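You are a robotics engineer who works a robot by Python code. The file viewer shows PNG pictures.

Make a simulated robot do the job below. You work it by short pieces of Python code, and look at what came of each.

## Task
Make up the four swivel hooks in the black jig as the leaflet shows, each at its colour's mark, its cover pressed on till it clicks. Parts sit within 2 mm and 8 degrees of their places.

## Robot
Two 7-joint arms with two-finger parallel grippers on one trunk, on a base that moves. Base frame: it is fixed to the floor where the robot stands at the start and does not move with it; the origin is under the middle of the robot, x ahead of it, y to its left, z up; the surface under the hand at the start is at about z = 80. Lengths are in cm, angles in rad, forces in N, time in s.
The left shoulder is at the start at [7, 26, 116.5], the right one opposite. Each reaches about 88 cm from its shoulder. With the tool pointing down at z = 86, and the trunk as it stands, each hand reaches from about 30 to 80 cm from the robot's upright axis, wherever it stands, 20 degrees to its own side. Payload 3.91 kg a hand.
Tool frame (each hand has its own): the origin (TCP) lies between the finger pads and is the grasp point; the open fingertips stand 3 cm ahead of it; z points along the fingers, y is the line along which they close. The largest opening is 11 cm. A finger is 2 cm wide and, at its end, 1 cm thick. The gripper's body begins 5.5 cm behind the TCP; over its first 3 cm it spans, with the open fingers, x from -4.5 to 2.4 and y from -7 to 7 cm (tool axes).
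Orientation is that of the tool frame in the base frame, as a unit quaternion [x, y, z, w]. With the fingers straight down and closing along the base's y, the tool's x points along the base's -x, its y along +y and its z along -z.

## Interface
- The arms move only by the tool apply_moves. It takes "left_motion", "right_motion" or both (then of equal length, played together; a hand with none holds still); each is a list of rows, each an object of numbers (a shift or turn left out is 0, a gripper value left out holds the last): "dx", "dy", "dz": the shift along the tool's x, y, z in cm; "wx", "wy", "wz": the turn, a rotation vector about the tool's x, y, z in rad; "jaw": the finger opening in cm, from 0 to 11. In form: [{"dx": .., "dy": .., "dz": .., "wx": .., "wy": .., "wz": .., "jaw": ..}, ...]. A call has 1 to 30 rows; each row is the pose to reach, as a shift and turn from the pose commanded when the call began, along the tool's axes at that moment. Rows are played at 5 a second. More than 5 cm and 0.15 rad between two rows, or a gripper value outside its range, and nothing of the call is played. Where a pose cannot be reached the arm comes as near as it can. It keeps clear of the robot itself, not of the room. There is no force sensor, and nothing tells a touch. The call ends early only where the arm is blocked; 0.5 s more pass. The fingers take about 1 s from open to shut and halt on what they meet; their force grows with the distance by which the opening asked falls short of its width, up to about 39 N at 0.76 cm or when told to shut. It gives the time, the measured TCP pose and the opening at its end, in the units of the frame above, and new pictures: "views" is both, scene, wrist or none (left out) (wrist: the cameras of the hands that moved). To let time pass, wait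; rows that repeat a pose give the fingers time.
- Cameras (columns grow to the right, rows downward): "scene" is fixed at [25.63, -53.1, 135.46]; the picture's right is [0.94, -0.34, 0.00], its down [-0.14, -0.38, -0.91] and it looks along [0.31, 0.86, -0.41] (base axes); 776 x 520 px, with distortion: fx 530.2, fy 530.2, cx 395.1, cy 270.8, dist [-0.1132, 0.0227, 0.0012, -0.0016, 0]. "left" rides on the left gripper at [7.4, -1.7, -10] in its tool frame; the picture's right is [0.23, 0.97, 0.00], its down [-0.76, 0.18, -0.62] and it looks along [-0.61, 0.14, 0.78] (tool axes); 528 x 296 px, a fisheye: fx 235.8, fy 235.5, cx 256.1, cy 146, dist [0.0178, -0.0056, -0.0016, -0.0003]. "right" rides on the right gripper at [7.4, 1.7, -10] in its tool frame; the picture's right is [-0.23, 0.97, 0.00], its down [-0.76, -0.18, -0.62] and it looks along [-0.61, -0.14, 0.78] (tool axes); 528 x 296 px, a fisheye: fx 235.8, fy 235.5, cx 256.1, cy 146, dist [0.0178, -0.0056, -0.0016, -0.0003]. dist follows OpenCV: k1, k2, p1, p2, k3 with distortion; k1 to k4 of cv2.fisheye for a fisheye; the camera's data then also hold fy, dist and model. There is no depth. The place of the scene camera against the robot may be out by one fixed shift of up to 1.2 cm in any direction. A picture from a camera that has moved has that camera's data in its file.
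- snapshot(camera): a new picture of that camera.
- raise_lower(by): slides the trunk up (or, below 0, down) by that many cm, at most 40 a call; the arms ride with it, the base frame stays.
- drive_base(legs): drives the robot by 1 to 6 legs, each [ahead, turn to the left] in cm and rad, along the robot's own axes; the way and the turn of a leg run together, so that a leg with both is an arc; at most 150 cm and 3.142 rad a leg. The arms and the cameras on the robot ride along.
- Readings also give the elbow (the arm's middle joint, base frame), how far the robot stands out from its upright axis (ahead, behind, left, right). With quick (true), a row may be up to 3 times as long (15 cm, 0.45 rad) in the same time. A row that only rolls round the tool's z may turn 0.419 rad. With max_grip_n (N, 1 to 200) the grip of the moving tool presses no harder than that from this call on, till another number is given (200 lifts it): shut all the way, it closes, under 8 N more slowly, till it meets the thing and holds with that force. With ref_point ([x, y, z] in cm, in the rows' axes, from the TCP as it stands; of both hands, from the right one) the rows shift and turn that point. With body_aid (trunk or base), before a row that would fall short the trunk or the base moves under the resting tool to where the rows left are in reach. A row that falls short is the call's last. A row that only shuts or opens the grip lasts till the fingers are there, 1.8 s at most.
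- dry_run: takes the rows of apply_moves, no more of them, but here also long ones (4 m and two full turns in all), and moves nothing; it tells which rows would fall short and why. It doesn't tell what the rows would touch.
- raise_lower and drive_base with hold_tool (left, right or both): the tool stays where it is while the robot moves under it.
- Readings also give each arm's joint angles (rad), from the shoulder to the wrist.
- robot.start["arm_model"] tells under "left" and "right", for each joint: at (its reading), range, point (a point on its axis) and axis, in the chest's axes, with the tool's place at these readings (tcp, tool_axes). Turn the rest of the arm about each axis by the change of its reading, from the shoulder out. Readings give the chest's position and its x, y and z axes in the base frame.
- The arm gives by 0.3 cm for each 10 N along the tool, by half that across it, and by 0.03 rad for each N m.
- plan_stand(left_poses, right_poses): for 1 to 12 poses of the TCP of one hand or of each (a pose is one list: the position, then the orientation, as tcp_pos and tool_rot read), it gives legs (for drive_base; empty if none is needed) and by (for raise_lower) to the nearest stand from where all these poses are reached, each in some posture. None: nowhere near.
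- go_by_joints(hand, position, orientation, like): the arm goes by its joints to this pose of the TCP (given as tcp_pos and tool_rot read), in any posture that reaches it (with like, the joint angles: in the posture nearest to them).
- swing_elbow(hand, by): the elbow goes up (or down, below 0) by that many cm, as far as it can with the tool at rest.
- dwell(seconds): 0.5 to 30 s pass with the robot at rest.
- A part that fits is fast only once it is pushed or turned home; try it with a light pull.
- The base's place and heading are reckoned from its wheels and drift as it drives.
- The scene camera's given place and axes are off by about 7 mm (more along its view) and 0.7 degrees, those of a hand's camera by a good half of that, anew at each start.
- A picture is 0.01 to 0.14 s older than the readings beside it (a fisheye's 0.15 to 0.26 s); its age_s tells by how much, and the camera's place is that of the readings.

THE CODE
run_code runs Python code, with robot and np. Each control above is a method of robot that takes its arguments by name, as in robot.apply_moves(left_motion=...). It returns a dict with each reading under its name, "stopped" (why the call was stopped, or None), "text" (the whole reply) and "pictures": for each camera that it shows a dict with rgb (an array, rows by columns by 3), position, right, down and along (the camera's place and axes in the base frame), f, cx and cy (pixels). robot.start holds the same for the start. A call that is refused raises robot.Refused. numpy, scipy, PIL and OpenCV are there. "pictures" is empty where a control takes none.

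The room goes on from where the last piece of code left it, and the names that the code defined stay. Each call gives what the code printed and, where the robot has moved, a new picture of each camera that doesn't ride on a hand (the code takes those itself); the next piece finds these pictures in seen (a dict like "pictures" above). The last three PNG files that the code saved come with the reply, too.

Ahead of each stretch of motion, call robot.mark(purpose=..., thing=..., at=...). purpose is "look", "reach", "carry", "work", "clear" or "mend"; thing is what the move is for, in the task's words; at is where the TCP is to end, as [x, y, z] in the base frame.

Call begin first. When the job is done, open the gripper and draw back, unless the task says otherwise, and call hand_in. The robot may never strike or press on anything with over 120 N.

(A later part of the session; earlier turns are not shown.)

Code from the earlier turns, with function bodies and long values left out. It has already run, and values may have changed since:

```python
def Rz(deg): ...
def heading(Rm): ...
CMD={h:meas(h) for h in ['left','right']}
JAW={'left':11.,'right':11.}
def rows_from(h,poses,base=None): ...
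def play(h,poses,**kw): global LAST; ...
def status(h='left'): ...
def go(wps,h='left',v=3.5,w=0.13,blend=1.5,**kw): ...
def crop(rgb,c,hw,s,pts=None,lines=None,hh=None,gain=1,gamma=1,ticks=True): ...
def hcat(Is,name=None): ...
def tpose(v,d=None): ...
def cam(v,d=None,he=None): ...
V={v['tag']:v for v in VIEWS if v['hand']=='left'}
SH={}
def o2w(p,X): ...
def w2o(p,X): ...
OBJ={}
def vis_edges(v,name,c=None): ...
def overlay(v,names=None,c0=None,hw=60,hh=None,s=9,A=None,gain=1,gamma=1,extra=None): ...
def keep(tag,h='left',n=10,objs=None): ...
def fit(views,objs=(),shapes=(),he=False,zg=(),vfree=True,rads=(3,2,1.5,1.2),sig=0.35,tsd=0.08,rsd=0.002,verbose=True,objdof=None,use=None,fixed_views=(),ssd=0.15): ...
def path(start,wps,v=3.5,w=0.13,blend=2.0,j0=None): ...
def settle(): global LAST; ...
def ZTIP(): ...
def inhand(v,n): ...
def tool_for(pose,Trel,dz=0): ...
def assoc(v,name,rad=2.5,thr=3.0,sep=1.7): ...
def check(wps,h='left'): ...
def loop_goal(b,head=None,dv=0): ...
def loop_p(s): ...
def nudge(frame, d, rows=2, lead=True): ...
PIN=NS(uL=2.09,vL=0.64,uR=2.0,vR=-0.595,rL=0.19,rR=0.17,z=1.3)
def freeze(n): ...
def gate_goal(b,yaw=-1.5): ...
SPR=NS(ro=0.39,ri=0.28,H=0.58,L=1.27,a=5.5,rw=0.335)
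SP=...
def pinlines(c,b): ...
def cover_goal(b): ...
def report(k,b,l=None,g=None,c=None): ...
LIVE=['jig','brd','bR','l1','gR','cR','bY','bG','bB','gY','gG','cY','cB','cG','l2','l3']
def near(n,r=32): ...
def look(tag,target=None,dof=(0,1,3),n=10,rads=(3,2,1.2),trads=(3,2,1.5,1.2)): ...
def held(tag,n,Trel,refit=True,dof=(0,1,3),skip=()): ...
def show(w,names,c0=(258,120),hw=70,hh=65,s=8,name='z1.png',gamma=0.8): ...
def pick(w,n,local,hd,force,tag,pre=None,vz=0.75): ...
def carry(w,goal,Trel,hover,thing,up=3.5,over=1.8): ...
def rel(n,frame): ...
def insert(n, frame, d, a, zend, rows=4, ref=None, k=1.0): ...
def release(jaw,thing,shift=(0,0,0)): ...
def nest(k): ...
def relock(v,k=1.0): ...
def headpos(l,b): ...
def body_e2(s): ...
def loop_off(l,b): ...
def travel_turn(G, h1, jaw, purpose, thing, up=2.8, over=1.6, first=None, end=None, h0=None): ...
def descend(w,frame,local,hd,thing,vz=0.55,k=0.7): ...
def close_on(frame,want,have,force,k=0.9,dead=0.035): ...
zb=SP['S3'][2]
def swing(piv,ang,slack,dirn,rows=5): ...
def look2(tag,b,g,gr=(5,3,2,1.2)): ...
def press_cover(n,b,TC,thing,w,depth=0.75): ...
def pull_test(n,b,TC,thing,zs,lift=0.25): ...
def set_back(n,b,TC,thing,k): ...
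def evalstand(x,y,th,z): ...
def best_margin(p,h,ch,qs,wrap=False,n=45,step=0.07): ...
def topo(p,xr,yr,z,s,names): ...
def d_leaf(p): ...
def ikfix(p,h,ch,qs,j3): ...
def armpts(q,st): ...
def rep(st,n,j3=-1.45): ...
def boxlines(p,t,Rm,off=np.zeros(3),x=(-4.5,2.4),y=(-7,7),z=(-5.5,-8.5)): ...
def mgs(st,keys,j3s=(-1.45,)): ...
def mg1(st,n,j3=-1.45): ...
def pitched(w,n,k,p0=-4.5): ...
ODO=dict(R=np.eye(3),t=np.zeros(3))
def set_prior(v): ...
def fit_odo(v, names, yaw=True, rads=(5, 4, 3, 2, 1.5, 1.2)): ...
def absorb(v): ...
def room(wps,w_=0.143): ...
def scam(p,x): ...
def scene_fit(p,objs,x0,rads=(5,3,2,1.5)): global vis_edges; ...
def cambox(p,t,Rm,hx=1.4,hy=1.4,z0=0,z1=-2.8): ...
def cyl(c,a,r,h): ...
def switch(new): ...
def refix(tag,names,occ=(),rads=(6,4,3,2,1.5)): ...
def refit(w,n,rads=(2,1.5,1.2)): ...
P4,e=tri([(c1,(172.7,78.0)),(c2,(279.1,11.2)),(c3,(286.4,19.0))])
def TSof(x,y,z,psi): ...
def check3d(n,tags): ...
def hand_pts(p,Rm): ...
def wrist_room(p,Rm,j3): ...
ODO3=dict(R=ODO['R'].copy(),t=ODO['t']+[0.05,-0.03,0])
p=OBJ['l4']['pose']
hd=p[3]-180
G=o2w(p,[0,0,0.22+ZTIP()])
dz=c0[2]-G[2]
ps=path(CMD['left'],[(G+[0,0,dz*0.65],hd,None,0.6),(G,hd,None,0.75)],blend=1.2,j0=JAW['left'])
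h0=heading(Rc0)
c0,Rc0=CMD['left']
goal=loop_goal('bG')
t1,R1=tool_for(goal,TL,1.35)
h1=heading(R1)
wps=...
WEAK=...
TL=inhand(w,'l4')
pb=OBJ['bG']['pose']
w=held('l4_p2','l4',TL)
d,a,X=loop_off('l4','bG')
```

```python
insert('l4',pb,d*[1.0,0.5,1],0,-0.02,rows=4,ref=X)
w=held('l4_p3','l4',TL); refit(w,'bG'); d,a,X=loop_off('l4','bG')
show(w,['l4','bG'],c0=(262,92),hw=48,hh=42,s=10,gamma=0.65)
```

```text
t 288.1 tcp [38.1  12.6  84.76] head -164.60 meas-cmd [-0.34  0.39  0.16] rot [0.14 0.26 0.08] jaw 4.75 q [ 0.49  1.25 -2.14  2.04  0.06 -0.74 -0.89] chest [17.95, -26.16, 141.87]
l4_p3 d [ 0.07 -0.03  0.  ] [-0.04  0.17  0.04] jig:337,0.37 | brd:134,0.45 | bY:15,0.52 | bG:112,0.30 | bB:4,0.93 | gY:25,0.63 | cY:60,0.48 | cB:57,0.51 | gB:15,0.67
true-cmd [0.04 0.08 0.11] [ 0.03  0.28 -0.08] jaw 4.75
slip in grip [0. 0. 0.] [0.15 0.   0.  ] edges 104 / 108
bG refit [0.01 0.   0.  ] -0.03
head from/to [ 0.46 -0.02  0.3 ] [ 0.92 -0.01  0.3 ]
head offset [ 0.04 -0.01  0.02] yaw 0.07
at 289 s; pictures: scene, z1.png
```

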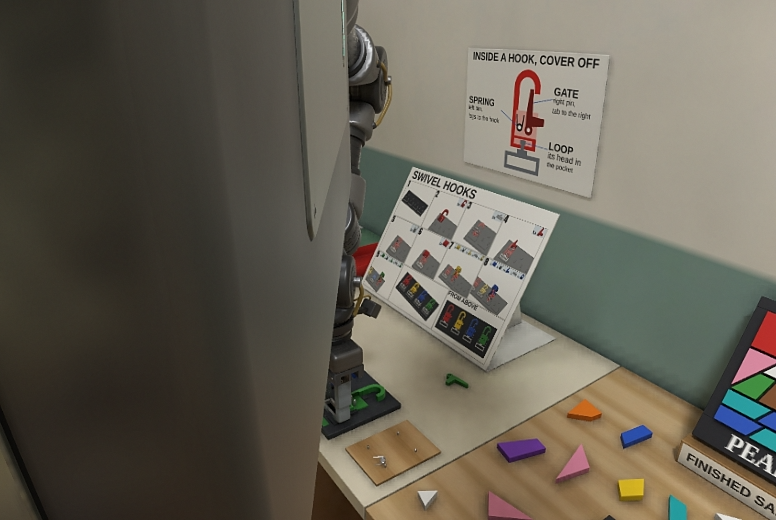

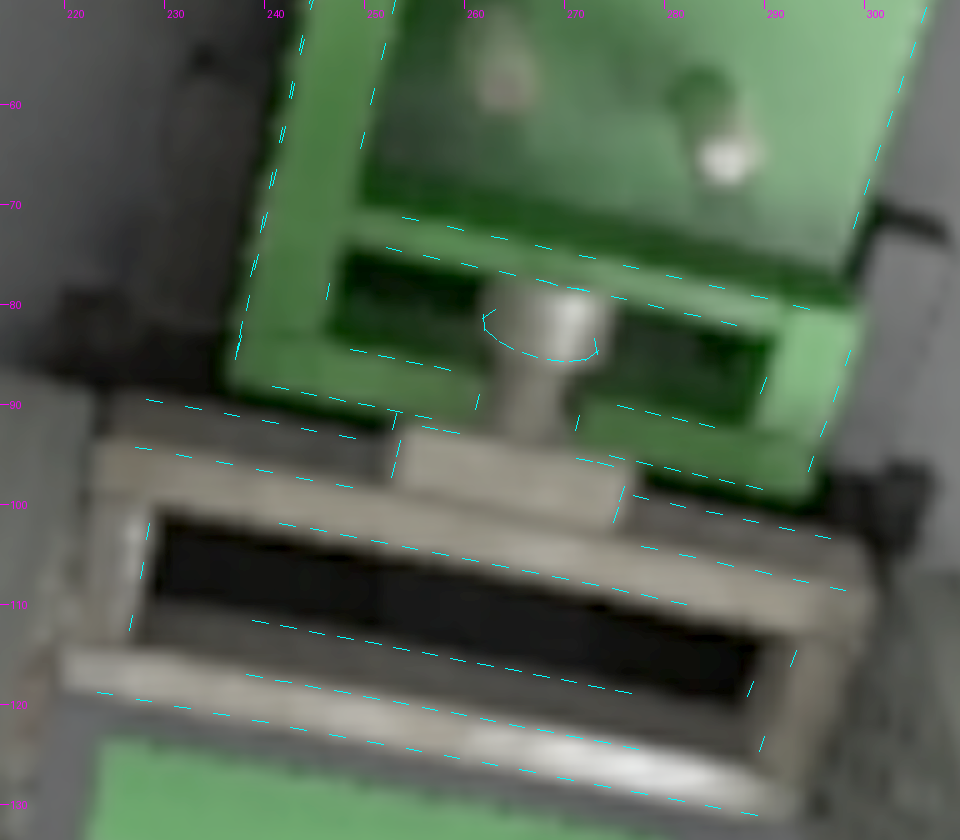

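```python
release(5.7,'loop for the green hook')
OBJ['l4']['pose'][2]=OBJ['l3']['pose'][2]; OBJ['l4']['pose'][4:]=0; OBJ['l4']['zg']=OBJ['l3']['zg']
w=look('l4_r','l4',trads=(2,1.5,1.2)); refit(w,'bG'); report(3,'bG','l4')
show(w,['l4','bG'],c0=(262,92),hw=52,hh=42,s=9,gamma=0.65,name='z2.png')
X=headpos('l4','bG')
if abs(X[0]-0.65)<0.15 and abs(X[1])<0.12:
    relock(w); switch(dict(R=Rz(-0.27),t=np.array([0.12,-0.1,0])))
    pg=OBJ['gG']['pose']; G=o2w(pg,[2.5,0.05,1.5+ZTIP()]); hd=pg[3]; c0,Rc0=CMD['left']; h0=heading(Rc0)
    wps=[(c0+[0,0,1.3],Rc0,None,1.2),(c0+[0.6,0,2.9],h0+6,None,1.8),((c0+G)/2+[0,0,3.0],(h0+hd)/2,2.2,3.8),(G+[-0.8,0,1.6],hd-6,None,3.8),(G,hd,None,1.3)]
    room(wps)
    if check(wps):
        robot.mark(purpose='reach',thing='green gate',at=(G-[0,0,1.3]).tolist())
        go(wps,w=0.143,max_grip_n=200); settle()
        w=keep('gG_h',objs=['gG','jig','brd','bG','bB','cB'],n=10); w['occ']=[]
        overlay(w,w['objs'],c0=(190,100),hw=180,hh=100,s=3,gamma=0.8).save('z1.png')
```

```text
t 289.2 tcp [38.13 12.76 84.64] head -164.60 meas-cmd [-0.31  0.55  0.04] rot [0.04 0.13 0.09] jaw 5.67 q [ 0.49  1.25 -2.14  2.03  0.06 -0.73 -0.89] chest [18.02, -26.21, 141.91]
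l4_r d [ 0.1   0.   -0.05] [-0.06  0.18  0.09] jig:330,0.40 | brd:128,0.45 | bY:15,0.62 | bG:112,0.31 | bB:5,0.81 | gY:25,0.58 | cY:60,0.44 | cB:59,0.54 | gB:14,0.49
true-cmd [ 0.06  0.11 -0.01] [-0.01  0.31 -0.08] jaw 5.67
l4 [38.4  12.27 81.4  15.42  0.    0.  ] moved [-0.02  0.01  0.  ] -0.0 edges 116 / 122
bG refit [ 0.01 -0.    0.  ] 0.11
body in nest [-0.   -0.04  0.  ] 0.1
loop head [ 0.67 -0.    0.25] -0.0
head from/to [ 0.44 -0.    0.25] [ 0.9  -0.    0.25]
leaflet [14.8 13.  11.3  9.7  8.2  6.8  5.7  5.3] min 5.3 wall min 21.5
t 293.3 tcp [60.34 14.01 84.5 ] head -63.60 meas-cmd [-0.39  0.43 -0.08] rot [-0.13  0.22  0.33] jaw 2.15 q [ 0.78  1.2  -1.78  1.65 -0.62 -0.33  1.07] chest [18.08, -26.19, 142.06]
at 294 s; pictures: scene, z2.png, z1.png
```

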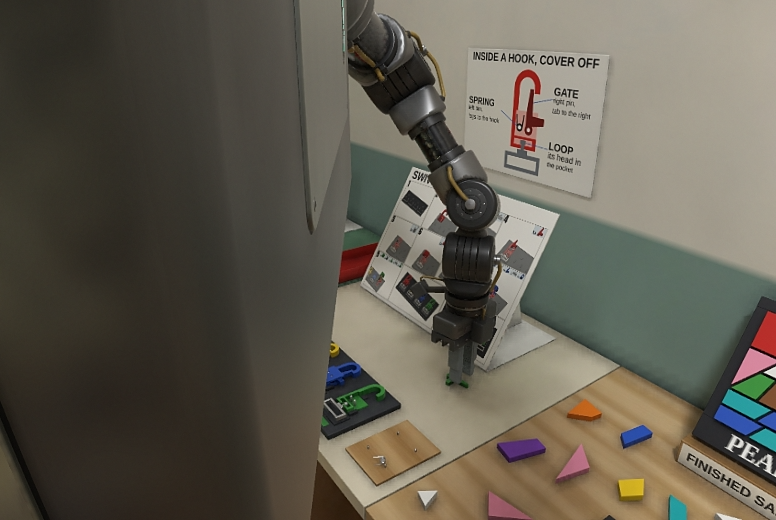

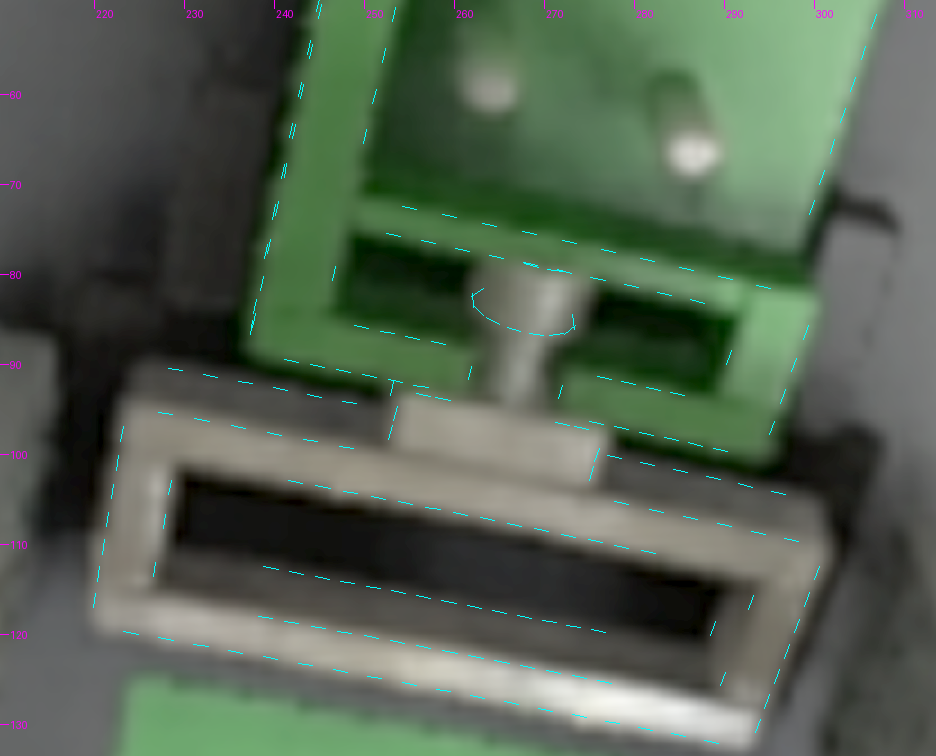

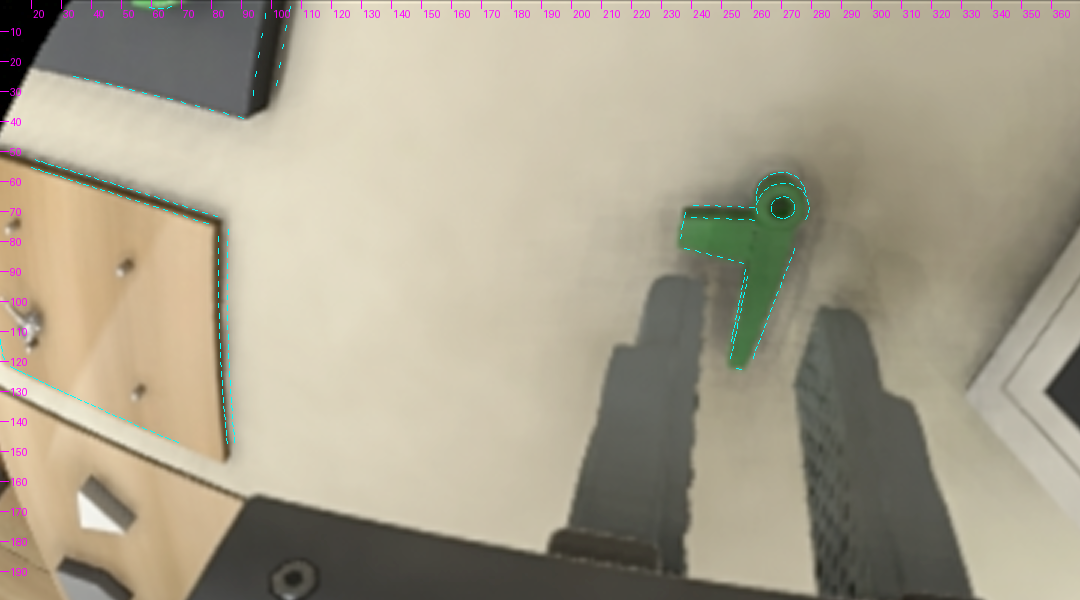

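```python
w['objs']=['gG','jig','brd']; fit([w],objs=['gG'],rads=(3,2,1.5,1.2),tsd=0.12); pg=OBJ['gG']['pose']; print(w2o(pg,tpose(w)[0]),tpose(w)[0]-CMD['left'][0]); absorb(w)
descend(w,pg,[2.53,0.07,0.22],pg[3],'green gate')
w=keep('gG_g',objs=['gG','jig','brd'],n=10); w['occ']=[]; fit([w],rads=(4,3,2,1.2),tsd=0.12)
fit([w],objs=['gG'],rads=(2,1.5,1.2),vfree=False,use=['gG'],verbose=0)
pg=OBJ['gG']['pose']; have=w2o(pg,tpose(w)[0]); print(have,have[2]-ZTIP(),heading(tpose(w)[1])-pg[3])
hcat([overlay(w,['gG'],c0=(258,100),hw=40,hh=45,s=8),crop(V['gB_g']['rgb'],(258,100),40,8,hh=45)]).save('z1.png')
```

```text
gG_h d [ 0.1  0.  -0.1] [ 0.06 -0.    0.06] gG:65,0.35 | jig:23,0.44 | brd:112,0.34
gG [ 59.614  15.798  80.208 -63.871   0.      0.   ] sd [0.039 0.028 0.    0.382 0.    0.   ]
[ 2.55 -0.    4.32] [ 0.   -0.07 -0.05]
ODO [ 0.23 -0.16  0.  ] -0.20939788514596677
t 295.0 tcp [60.42 13.95 83.38] head -63.85 meas-cmd [-0.37  0.39  0.08] rot [-0.1   0.06  0.02] jaw 2.15 q [ 0.76  1.17 -1.78  1.61 -0.59 -0.32  1.05] chest [18.1, -26.22, 142.06]
gG_g d [ 0.02 -0.05 -0.09] [ 0.08 -0.05  0.03] gG:63,0.33 | jig:21,0.53 | brd:88,0.39
[ 2.52 -0.01  3.12] 0.24534529106066305 -0.05843686349038535
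at 296 s; pictures: scene, z1.png
```

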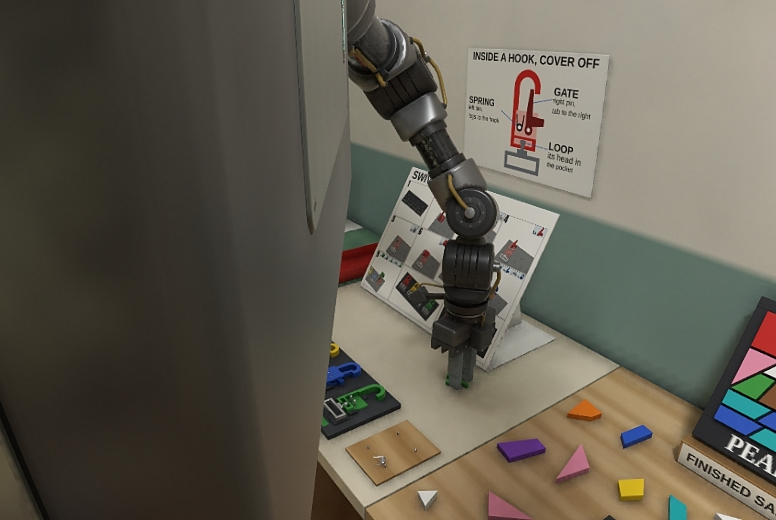

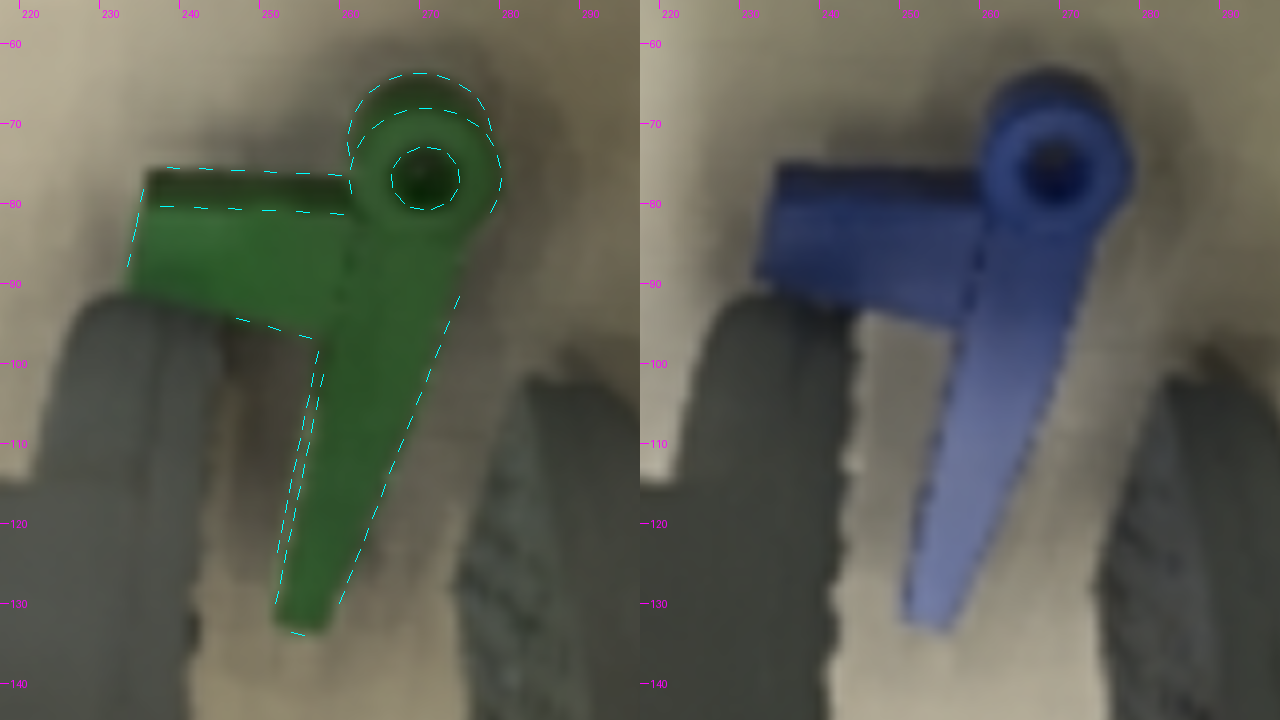

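```python
absorb(w)
robot.mark(purpose='reach',thing='green gate',at=CMD['left'][0].tolist())
close_on(pg,have,have,18)
w=keep('gG_c',objs=['jig','brd']); w['occ']=['gG']
fit([w],rads=(3,2,1.2),tsd=0.12)
freeze('gG'); w['occ']=[]; w['objs'].append('gG'); p0=OBJ['gG']['pose'].copy()
fit([w],objs=['gG'],objdof={'gG':[0,1,3]},rads=(3,2,1.5,1.2),vfree=False,use=['gG'],verbose=0)
print('moved',w2o(p0,OBJ['gG']['pose'][:3]),OBJ['gG']['pose'][3]-p0[3], len(assoc(w,'gG',1.0)),len(vis_edges(w,'gG')[0]))
TG=inhand(w,'gG'); print(TG, w2o(OBJ['gG']['pose'],tpose(w)[0]))
print('true-cmd',tpose(w)[0]-CMD['left'][0])
show(w,['gG'])
```

```text
ODO [ 0.26 -0.24  0.  ] -0.17801954674908646
t 296.7 tcp [60.44 13.94 83.41] head -63.76 meas-cmd [-0.35  0.38  0.11] rot [-0.1   0.06  0.12] jaw 0.68 q [ 0.76  1.17 -1.78  1.61 -0.6  -0.32  1.05] chest [18.1, -26.21, 142.06]
gG_c d [ 0.    0.02 -0.08] [ 0.08 -0.04  0.04] jig:21,0.48 | brd:86,0.39
moved [-0.03 -0.05  0.  ] -0.377710227491562 46 50
[[-1.   -0.01  0.    2.55]
 [-0.01  1.   -0.   -0.05]
 [-0.   -0.   -1.    3.14]
 [ 0.    0.    0.    1.  ]] [2.55 0.07 3.14]
true-cmd [-0.06 -0.03  0.04]
at 297 s; pictures: scene, z1.png
```

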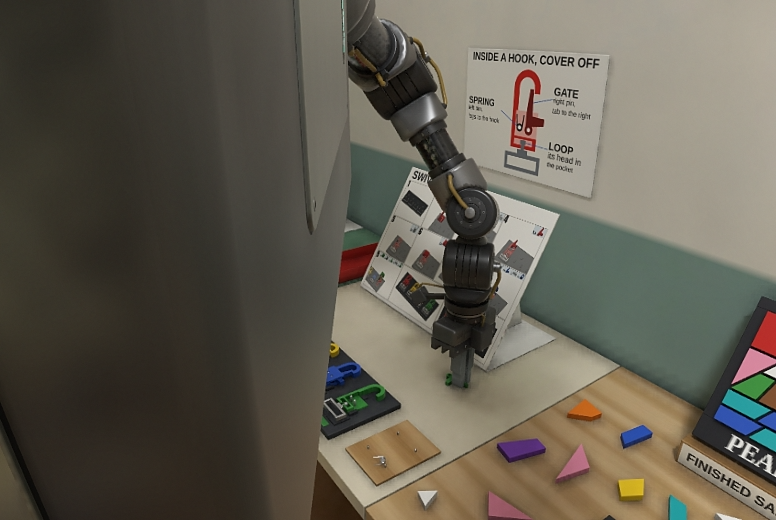

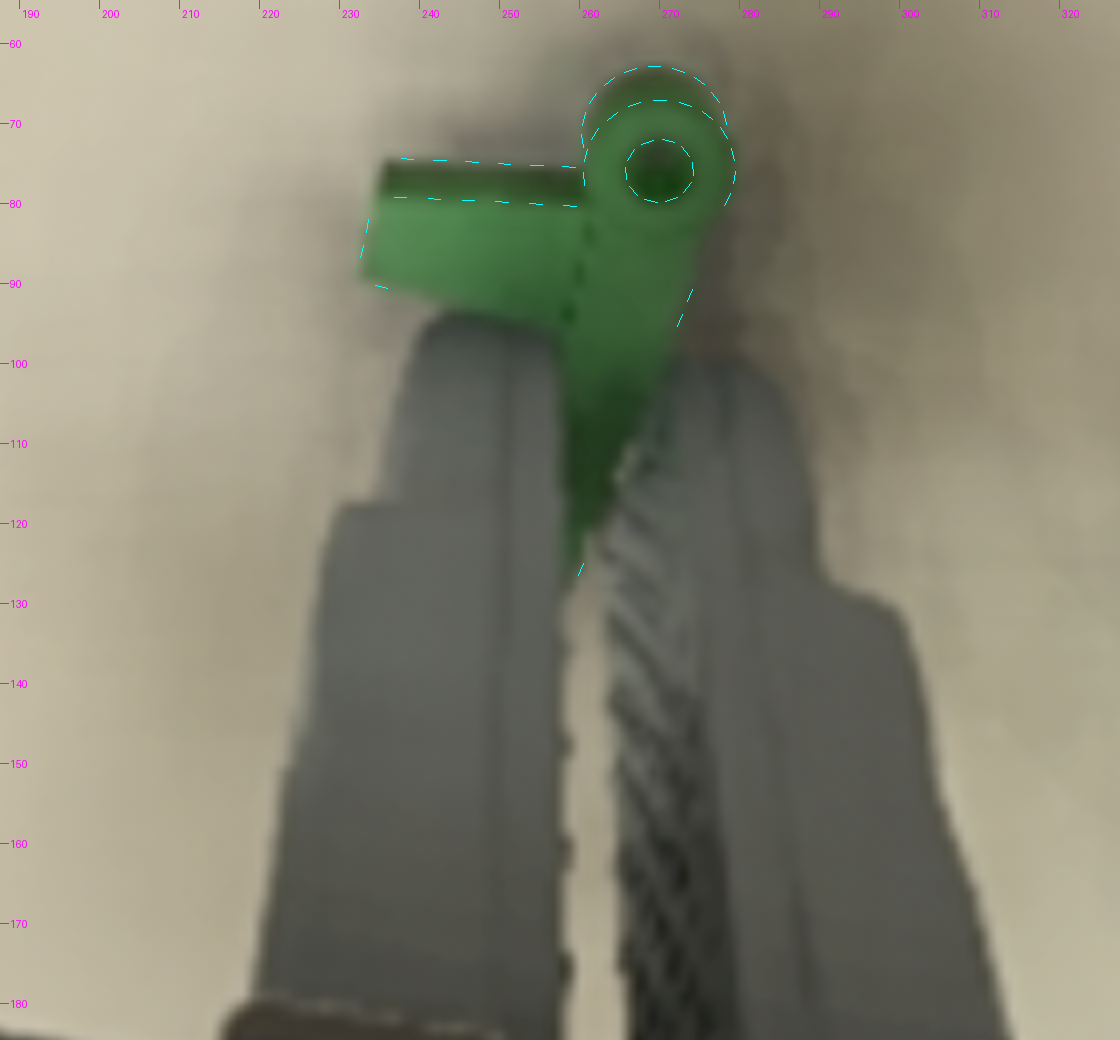

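```python
relock(w); switch(ODO3)
goal=gate_goal('bG'); t1,R1=tool_for(goal,TG,1.5)
c0,Rc0=CMD['left']; print(goal,t1,heading(R1),c0)
wps=[(c0+[0,0,1.2],Rc0,None,1.4),(c0+[0,0,3.2]+(t1-c0)*np.array([0.08,0.08,0]),heading(Rc0)+6,None,2.0),(t1+[0,0,1.6],heading(R1)-5,None,3.8),(t1,R1,None,1.3)]
print(check(wps)); room(wps)
for p,Rm,j in path(CMD['left'],wps,3.5,0.143,1.5,j0=JAW['left']): print(p,round(heading(Rm),1))
```

```text
[41.93 12.63 81.42 13.97  0.    0.  ] [44.39 13.31 86.06] 14.38301256945922 [60.78 13.59 83.34]
True
leaflet [12.4 14.3 16.3 18.4 20.3 21.6 21.6 21.4] min 4.9 wall min 21.5
[60.76 13.59 83.83] -63.9
[60.29 13.58 85.21] -61.7
[59.02 13.56 86.4 ] -56.0
[57.27 13.53 86.71] -48.1
[55.44 13.5  86.84] -39.9
[53.6  13.46 86.98] -31.7
[51.77 13.43 87.11] -23.5
[49.93 13.4  87.25] -15.4
[48.1  13.37 87.39] -7.2
[46.26 13.34 87.52] 1.0
[44.78 13.31 87.38] 8.4
[44.39 13.31 86.51] 13.0
[44.39 13.31 86.06] 14.4
at 297 s; pictures: scene
```

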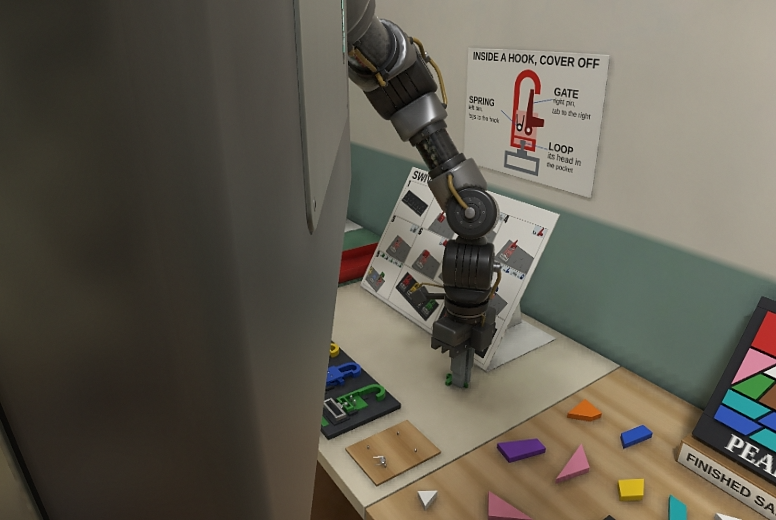

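```python
robot.mark(purpose='carry',thing='green gate',at=(t1-[0,0,1.5]).tolist())
go(wps,w=0.143); settle()
refix('gG_p0',['jig','bB','cB'],occ=['bG','l4'])
w=held('gG_p1','gG',TG,skip=('bG',))
w['occ']=[x for x in w['occ'] if x!='bG']; freeze('bG'); w['objs'].append('bG'); refit(w,'bG')
goal=gate_goal('bG'); d,a=rel('gG',goal); report(3,'bG','l4')
show(w,['gG','bG','jig','l4'],c0=(258,110),hw=70,hh=65)
```

```text
t 300.3 tcp [44.02 13.68 86.16] head 14.48 meas-cmd [-0.37  0.37  0.1 ] rot [ 0.08 -0.09  0.09] jaw 0.65 q [ 0.45  1.34 -1.83  2.02 -0.25 -0.64  2.33] chest [18.04, -26.31, 142.07]
odo fit [-0.05 -0.04 -0.14] [0. 0. 0.] [('jig', 460), ('bB', 97), ('cB', 66)]
ODO [ 0.24 -0.13  0.  ] -0.2699596919133146
gG_p1 d [ 0.01 -0.01 -0.14] [0.05 0.01 0.05] jig:378,0.40 | brd:76,0.23 | bR:67,0.29 | gR:43,0.18 | cR:58,0.19 | bY:78,0.27 | bB:87,0.31 | gY:47,0.41 | cY:69,0.54 | cB:64,0.48 | gB:40,0.36
true-cmd [0.01 0.   0.02] [ 0.09 -0.05 -0.07] jaw 0.65
slip in grip [ 0.   -0.01  0.  ] [-0.41  0.    0.  ] edges 43 / 52
bG refit [-0.05 -0.01  0.  ] 0.31
gG offset from goal [ 0.05 -0.01  1.52] yaw -0.78 tilt [ 0.08 -0.08]
body in nest [-0.05 -0.05  0.  ] 0.5
loop head [0.71 0.   0.25] -0.4
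at 301 s; pictures: scene, z1.png
```

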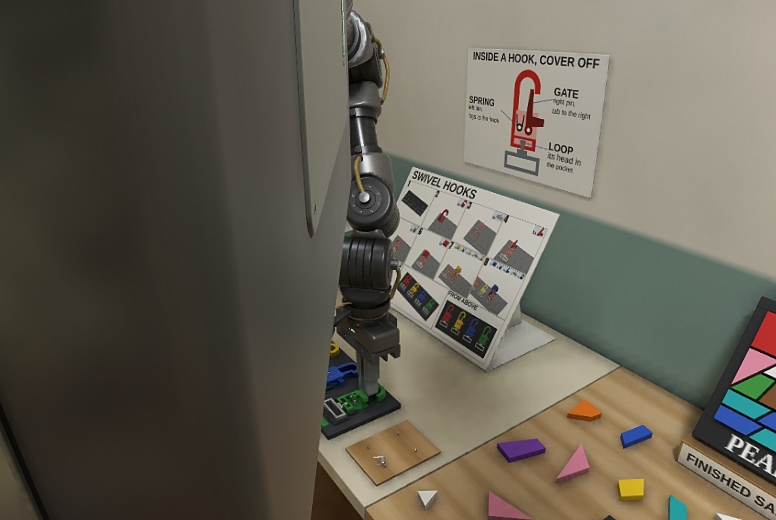

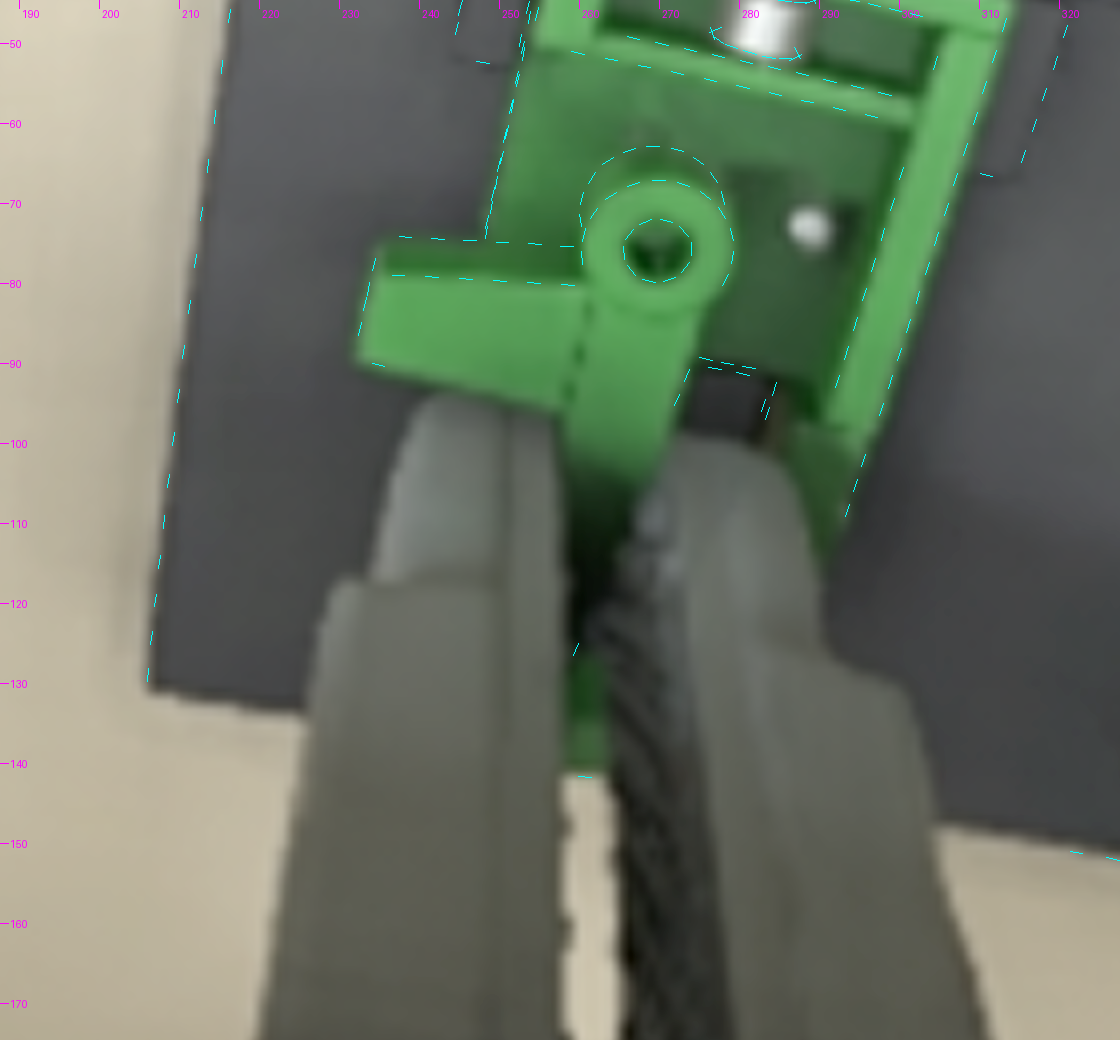

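```python
TG=inhand(w,'gG')
robot.mark(purpose='carry',thing='green gate',at=tool_for(goal,TG,0)[0].tolist())
insert('gG',goal,d,a,0.95,rows=2)
w=held('gG_p2','gG',TG,skip=('bG',))
w['occ']=[x for x in w['occ'] if x!='bG']; freeze('bG'); w['objs'].append('bG'); refit(w,'bG')
goal=gate_goal('bG'); d,a=rel('gG',goal); print(PIN.z,SH['body'].Hf)
c=cam(w)
hcat([overlay(w,['gG','bG'],c0=(272,78),hw=30,hh=30,s=10,gamma=0.8,extra=pinlines(c,'bG')),crop(w['rgb'],(272,78),30,10,hh=30,gamma=0.8)],'z1.png')
```

```text
t 301.7 tcp [43.96 13.53 85.63] head 15.51 meas-cmd [-0.37  0.2   0.14] rot [ 0.08 -0.08  0.35] jaw 0.65 q [ 0.44  1.33 -1.83  2.   -0.24 -0.64  2.34] chest [18.06, -26.31, 142.07]
gG_p2 d [-0.03  0.01 -0.06] [ 0.02 -0.01  0.01] jig:382,0.40 | brd:86,0.25 | bR:70,0.24 | gR:43,0.21 | cR:59,0.29 | bY:73,0.19 | bB:83,0.37 | gY:50,0.37 | cY:69,0.54 | cB:64,0.58 | gB:38,0.26
true-cmd [-0.04 -0.02  0.07] [ 0.06 -0.1   0.13] jaw 0.65
slip in grip [-0.  0.  0.] [0.17 0.   0.  ] edges 44 / 50
bG refit [-0.01  0.01  0.  ] -0.17
gG offset from goal [-0.04 -0.02  1.  ] yaw 0.54 tilt [ 0.04 -0.11]
1.39 0.27326101789027835
Traceback (most recent call last):
  File "code199", line 8, in <module>
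    hcat([overlay(w,['gG','bG'],c0=(272,78),hw=30,hh=30,s=10,gamma=0.8,extra=pinlines(c,'bG')),crop(w['rgb'],(272,78),30,10,hh=30,gamma=0.8)],'z1.png')
          ~~~~~~~^^^^^^^^^^^^^^^^^^^^^^^^^^^^^^^^^^^^^^^^^^^^^^^^^^^^^^^^^^^^^^^^^^^^^^^^^^^^^
  File "code21", line 139, in overlay
    return crop(v['rgb'],c0,hw,s,extra,[(p,(0,255,255,255)) for p in pts],hh,gain,gamma)
  File "code14", line 29, in crop
    u,w=f(q); D.line([u-4,w,u+4,w],fill=(0,255,255)); D.line([u,w-4,u,w+4],fill=(0,255,255))
        ~^^^
  File "code14", line 24, in <lambda>
    f=lambda q:((q[0]-x0+0.5)*s-0.5,(q[1]-y0+0.5)*s-0.5)
                                     ~~~~^~~
TypeError: unsupported operand type(s) for -: 'tuple' and 'int'
at 302 s; pictures: scene
```

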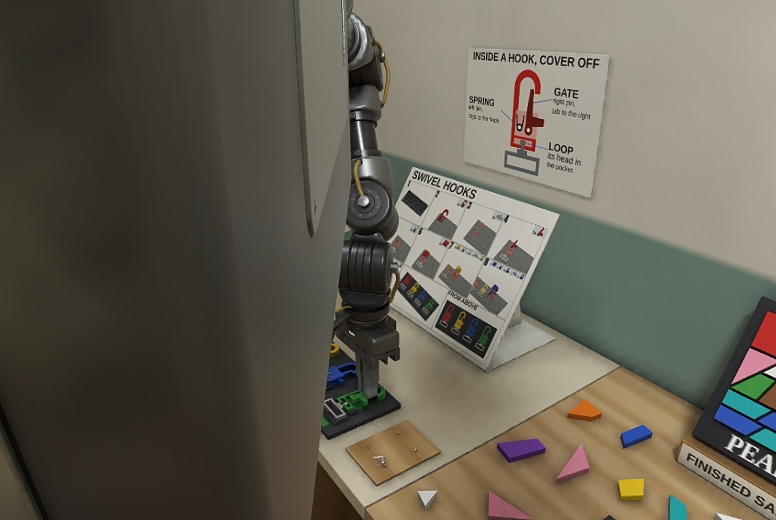

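```python
hcat([overlay(w,['gG','bG'],c0=(272,78),hw=30,hh=30,s=10,gamma=0.8),crop(w['rgb'],(272,78),30,10,hh=30,gamma=0.8,lines=pinlines(c,'bG'))],'z1.png')
```

```text
at 302 s; pictures: z1.png
```

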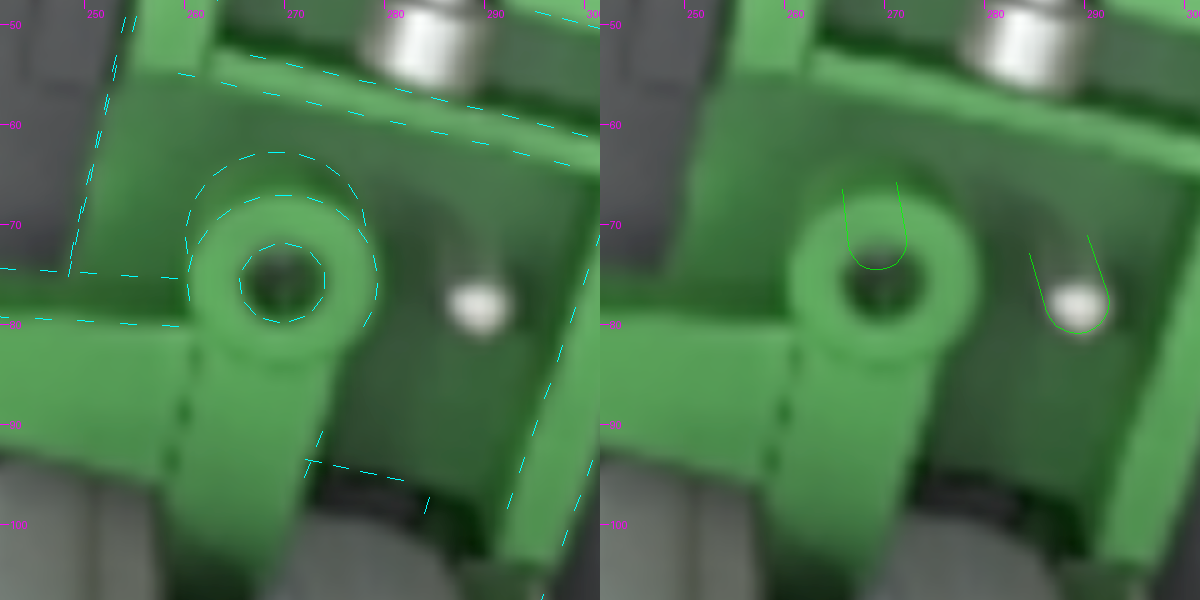

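```python
nudge(goal,[0.02,0.01,-0.9],rows=3); settle()
w=held('gG_p3','gG',TG,skip=('bG',))
w['occ']=[x for x in w['occ'] if x!='bG']; freeze('bG'); w['objs'].append('bG'); refit(w,'bG')
goal=gate_goal('bG'); d,a=rel('gG',goal)
c=cam(w)
hcat([overlay(w,['gG','bG'],c0=(272,78),hw=30,hh=30,s=10,gamma=0.8),crop(w['rgb'],(272,78),30,10,hh=30,gamma=0.8,lines=pinlines(c,'bG'))],'z1.png')
```

```text
t 303.1 tcp [43.97 13.67 84.64] head 15.51 meas-cmd [-0.38  0.32  0.05] rot [0.06 0.03 0.35] jaw 0.65 q [ 0.43  1.31 -1.83  1.97 -0.22 -0.63  2.33] chest [18.06, -26.31, 142.07]
gG_p3 d [-0.01  0.09 -0.07] [0.01 0.01 0.03] jig:361,0.44 | brd:92,0.23 | bR:73,0.17 | gR:45,0.20 | cR:57,0.19 | bY:74,0.23 | bB:89,0.27 | gY:50,0.38 | cY:69,0.61 | cB:66,0.65 | gB:36,0.37
true-cmd [-0.02  0.    0.01] [ 0.06 -0.03  0.11] jaw 0.65
slip in grip [-0.01  0.    0.  ] [0.49 0.   0.  ] edges 41 / 50
bG refit [ 0.05 -0.01  0.  ] -0.25
gG offset from goal [-0.05  0.02  0.04] yaw 1.08 tilt [ 0.05 -0.05]
at 304 s; pictures: scene, z1.png
```

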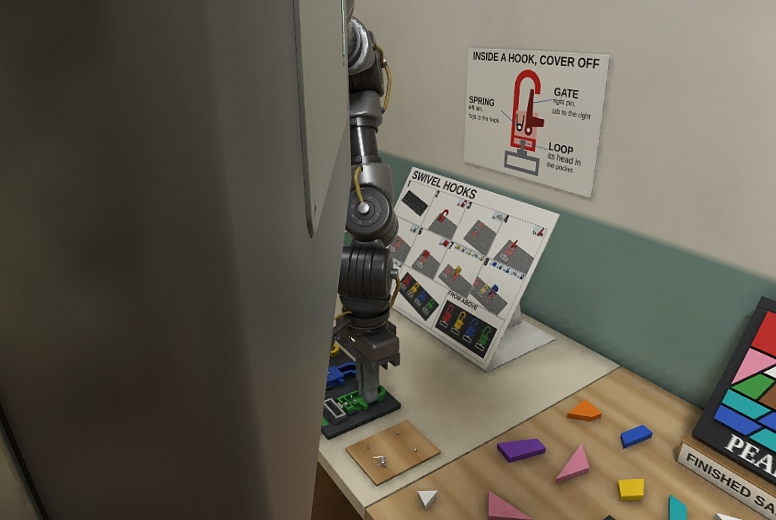

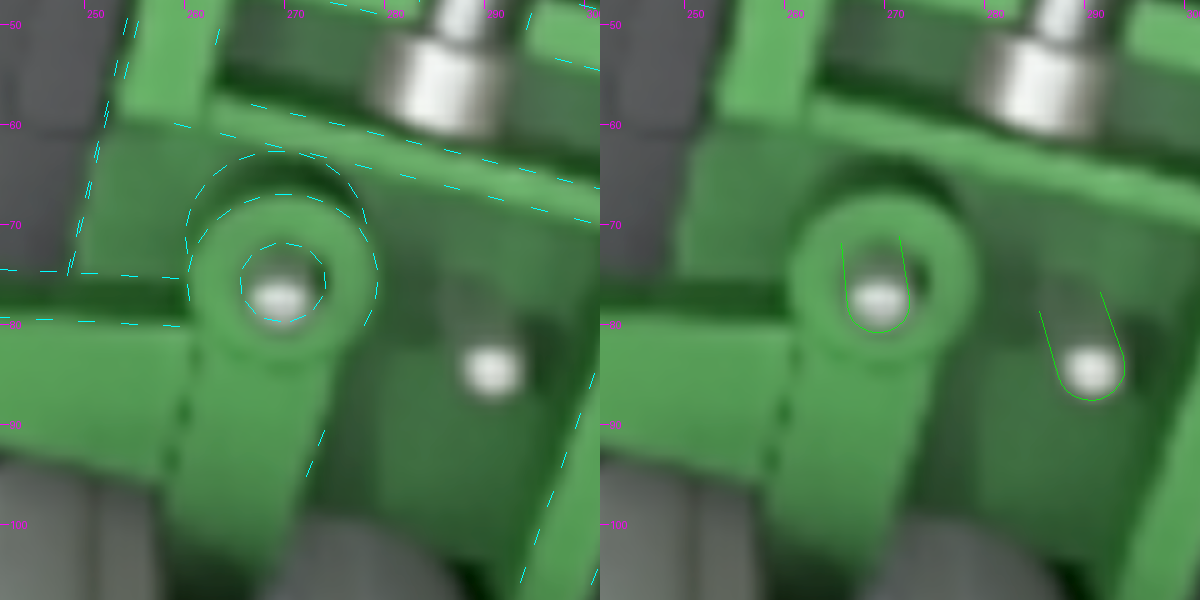

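```python
release(1.1,'green gate',shift=Rz(goal[3])@np.array([0,-0.06,0]))
OBJ['gG']['pose']=gate_goal('bG'); OBJ['gG']['zg']='floor'
w=look2('gG_r','bG','gG'); report(3,'bG','l4','gG')
show(w,['gG','bG','l4'],c0=(262,90),hw=60,hh=65)
print(SP['S4'],P4,zb,OBJ['brd']['pose'],ZTIP(),SPR)
```

```text
t 304.3 tcp [44.01 13.69 84.6 ] head 15.51 meas-cmd [-0.35  0.4   0.01] rot [0.06 0.03 0.35] jaw 1.05 q [ 0.43  1.3  -1.83  1.97 -0.22 -0.63  2.33] chest [18.06, -26.31, 142.07]
gG_r d [-0.02  0.04 -0.01] [ 0.05 -0.03  0.05] jig:356,0.41 | brd:90,0.18 | bR:75,0.18 | gR:45,0.26 | cR:59,0.16 | bY:75,0.22 | bB:87,0.26 | gY:52,0.36 | cY:67,0.58 | cB:64,0.63 | gB:40,0.36
bG edges 90 / 106
gG edges 55 / 59
body in nest [-0.03 -0.04  0.  ] -0.0
loop head [0.69 0.   0.25] 0.1
gate [ 1.94 -0.61  0.3 ] -0.1
[ 42.51   0.35  80.66 168.     0.     0.  ] [42.49 -0.61 81.12] 80.6589510651232 [44.63  2.21 80.21 15.27  0.    0.  ] 2.8750024705040813 {'ro': 0.41, 'ri': 0.28, 'H': 0.66, 'L': 1.3, 'a': 5.5, 'rw': 0.355}
at 305 s; pictures: scene, z1.png
```

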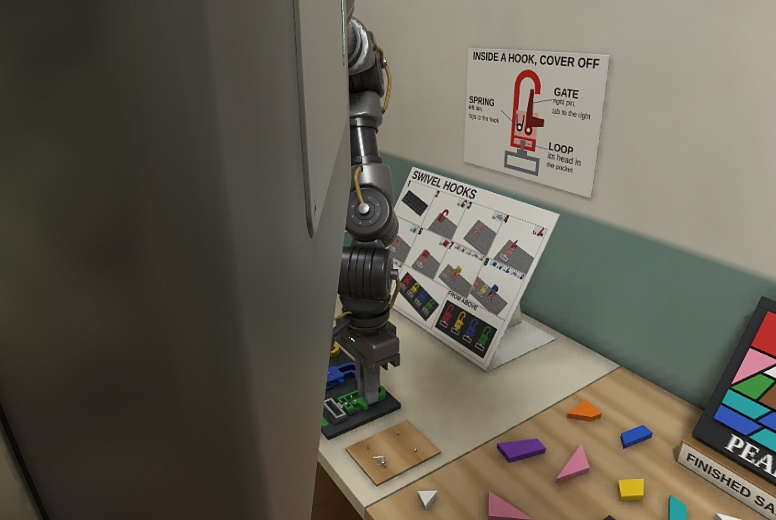

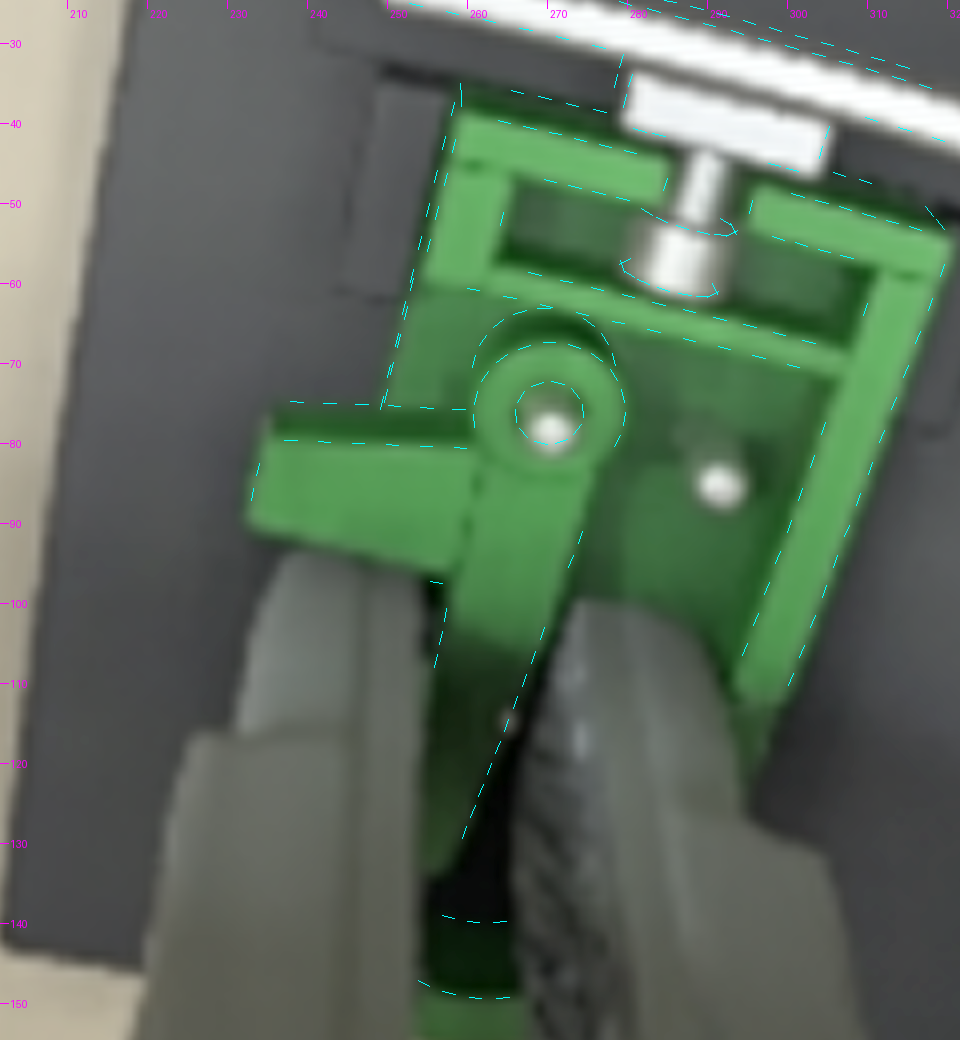

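```python
import linecache
absorb(w); relock(w); ODO3=dict(R=ODO['R'].copy(),t=ODO['t'].copy())
sp=SP['S4']; hd=-221.0; fr=np.array([*sp[:3],hd,0,0]); G=o2w(fr,[0.73,0.0,1.3+ZTIP()]); c0,Rc0=CMD['left']; h0=heading(Rc0)
A=c0+[0,0,3.0]; Bp=G+[0,0,1.8]
wps=[(c0+[0,0,1.6],Rc0,None,1.0),(A+(Bp-A)*0.04,h0-8,None,1.8),((A+Bp)/2,(h0+hd)/2,1.7,3.8),(Bp,hd+7,None,3.8),(G,hd,None,1.2)]
print(G,check(wps)); room(wps)
ps=path(CMD['left'],wps,3.5,0.143,1.5,j0=JAW['left']); print(len(ps))
for p,Rm,j in ps: print(p,round(heading(Rm),1),j)
print(w2o(fr,P4))
```

```text
ODO [ 0.23 -0.12  0.  ] -0.22417131993428496
DRY: left hand would fall short: row 4, 5 (row 4: joint 5, 7 at its end (1 is at the shoulder); short by 2.4 cm and 1.553 rad; another posture of the arm reaches the last pose; with body_aid the robot looks for a place from which the rows are in reach)
[41.96  0.82 84.83] False
leaflet [23.3 23.7 24.5 25.4 25.4 25.3 24.9 24.8] min 20.9 wall min 37.2
33
[44.3  13.28 84.92] 15.2 1.1
[44.3  13.26 85.83] 14.8 1.1
[44.24 12.97 86.95] 10.1 1.1
[44.16 12.52 87.51] 2.1 1.1
[44.08 12.1  87.49] -5.9 1.7
[44.   11.68 87.46] -14.0 1.7
[43.92 11.26 87.43] -22.1 1.7
[43.84 10.84 87.4 ] -30.2 1.7
[43.76 10.42 87.36] -38.3 1.7
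[43.68  9.99 87.33] -46.4 1.7
[43.6   9.57 87.3 ] -54.5 1.7
[43.52  9.15 87.27] -62.6 1.7
[43.44  8.73 87.24] -70.7 1.7
[43.37  8.31 87.2 ] -78.7 1.7
[43.29  7.89 87.17] -86.8 1.7
[43.21  7.47 87.14] -94.9 1.7
[43.13  7.04 87.11] -103.0 1.7
[43.04  6.59 87.07] -111.1 1.7
[42.96  6.14 87.04] -119.2 1.7
[42.87  5.69 87.  ] -127.3 1.7
[42.79  5.23 86.97] -135.4 1.7
[42.7   4.78 86.93] -143.5 1.7
[42.62  4.33 86.9 ] -151.5 1.7
[42.53  3.87 86.87] -159.6 1.7
[42.44  3.42 86.83] -167.7 1.7
[42.36  2.97 86.8 ] -175.8 1.7
[42.27  2.51 86.76] 176.1 1.7
[42.19  2.06 86.73] 168.0 1.7
[42.1   1.6  86.69] 159.9 1.7
[42.02  1.15 86.66] 151.8 1.7
[41.96  0.86 86.2 ] 145.0 1.7
[41.96  0.82 85.24] 140.6 1.7
[41.96  0.82 84.83] 139.0 1.7
[-0.61  0.73  0.47]
at 305 s; pictures: scene
```

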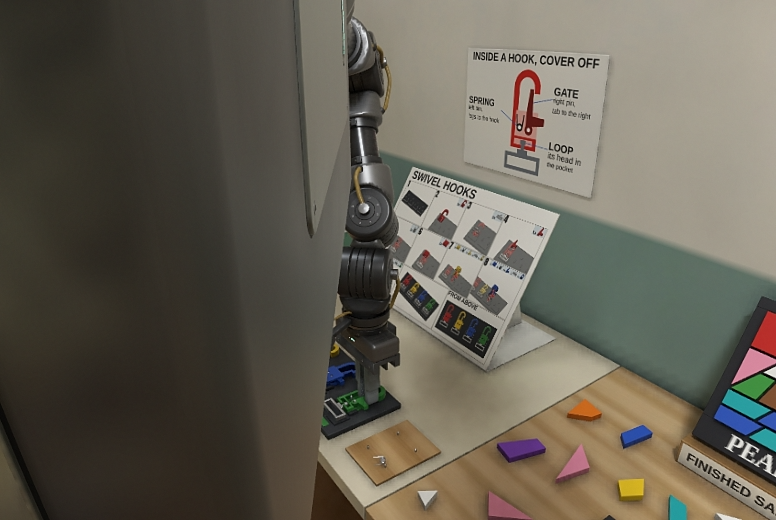

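```python
rows=rows_from('left',ps[:30]); 
print([round(r['wz'],2) for r in rows])
print(robot.dry_run(left_motion=rows)['text'])
print(robot.start['arm_model']['left'])
```

```text
[0.0, 0.01, 0.09, 0.23, 0.37, 0.51, 0.65, 0.79, 0.93, 1.08, 1.22, 1.36, 1.5, 1.64, 1.78, 1.92, 2.06, 2.21, 2.35, 2.49, 2.63, 2.77, 2.91, 3.05, -3.09, -2.95, -2.81, -2.67, -2.53, -2.38]
left hand would fall short: row 25, 26, 27, 28, 29, 30 (row 25: joint 5, 7 at its end (1 is at the shoulder); short by 0.3 cm and 2.356 rad; another posture of the arm reaches the last pose; with body_aid the robot looks for a place from which the rows are in reach)
{'at': [-0.11432, 2.23332, 0.2063, 2.07851, -1.25943, 0.59167, 2.28394], 'range': [[-1.15192, 2.96706], [-0.40143, 2.56563], [-2.56563, 2.56563], [0.03491, 2.51327], [-1.46608, 1.46608], [-2.00713, 2.00713], [-3.00197, 3.00197]], 'point': [[6.99, 18.75, 0.01], [6.99, 25.99, 0.01], [7.78, 34.94, 6.95], [12.71, 55.43, 23.3], [33.7, 45.92, 19.12], [36.53, 49.2, 12.69], [36.53, 49.2, 7.19]], 'axis': [[0.0, -1.0, -0.0002], [0.9935, 0.0, -0.1139], [-0.0701, -0.7883, -0.6113], [0.1157, 0.6022, -0.7899], [-0.5429, -0.6276, -0.558], [-0.7563, 0.6542, 0.0], [-0.0002, -0.0003, 1.0]], 'slides': [False, False, False, False, False, False, False], 'tcp': [36.53, 49.2, -6.31], 'tool_axes': [[-1.0, -0.0001, -0.0002], [-0.0001, 1.0, 0.0003], [0.0002, 0.0003, -1.0]], 'A': array([[ 0.  , -1.  , -0.  ],
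       [ 0.99,  0.  , -0.11],
       [-0.07, -0.79, -0.61],
       [ 0.12,  0.6 , -0.79],
       [-0.54, -0.63, -0.56],
       [-0.76,  0.65,  0.  ],
       [-0.  , -0.  ,  1.  ]]), 'P': array([[ 6.99, 18.75,  0.01],
       [ 6.99, 25.99,  0.01],
       [ 7.78, 34.94,  6.95],
       [12.71, 55.43, 23.3 ],
       [33.7 , 45.92, 19.12],
       [36.53, 49.2 , 12.69],
       [36.53, 49.2 ,  7.19]]), 'lo': array([-1.15, -0.4 , -2.57,  0.03, -1.47, -2.01, -3.  ]), 'hi': array([2.97, 2.57, 2.57, 2.51, 1.47, 2.01, 3.  ])}
at 305 s; pictures: scene
```

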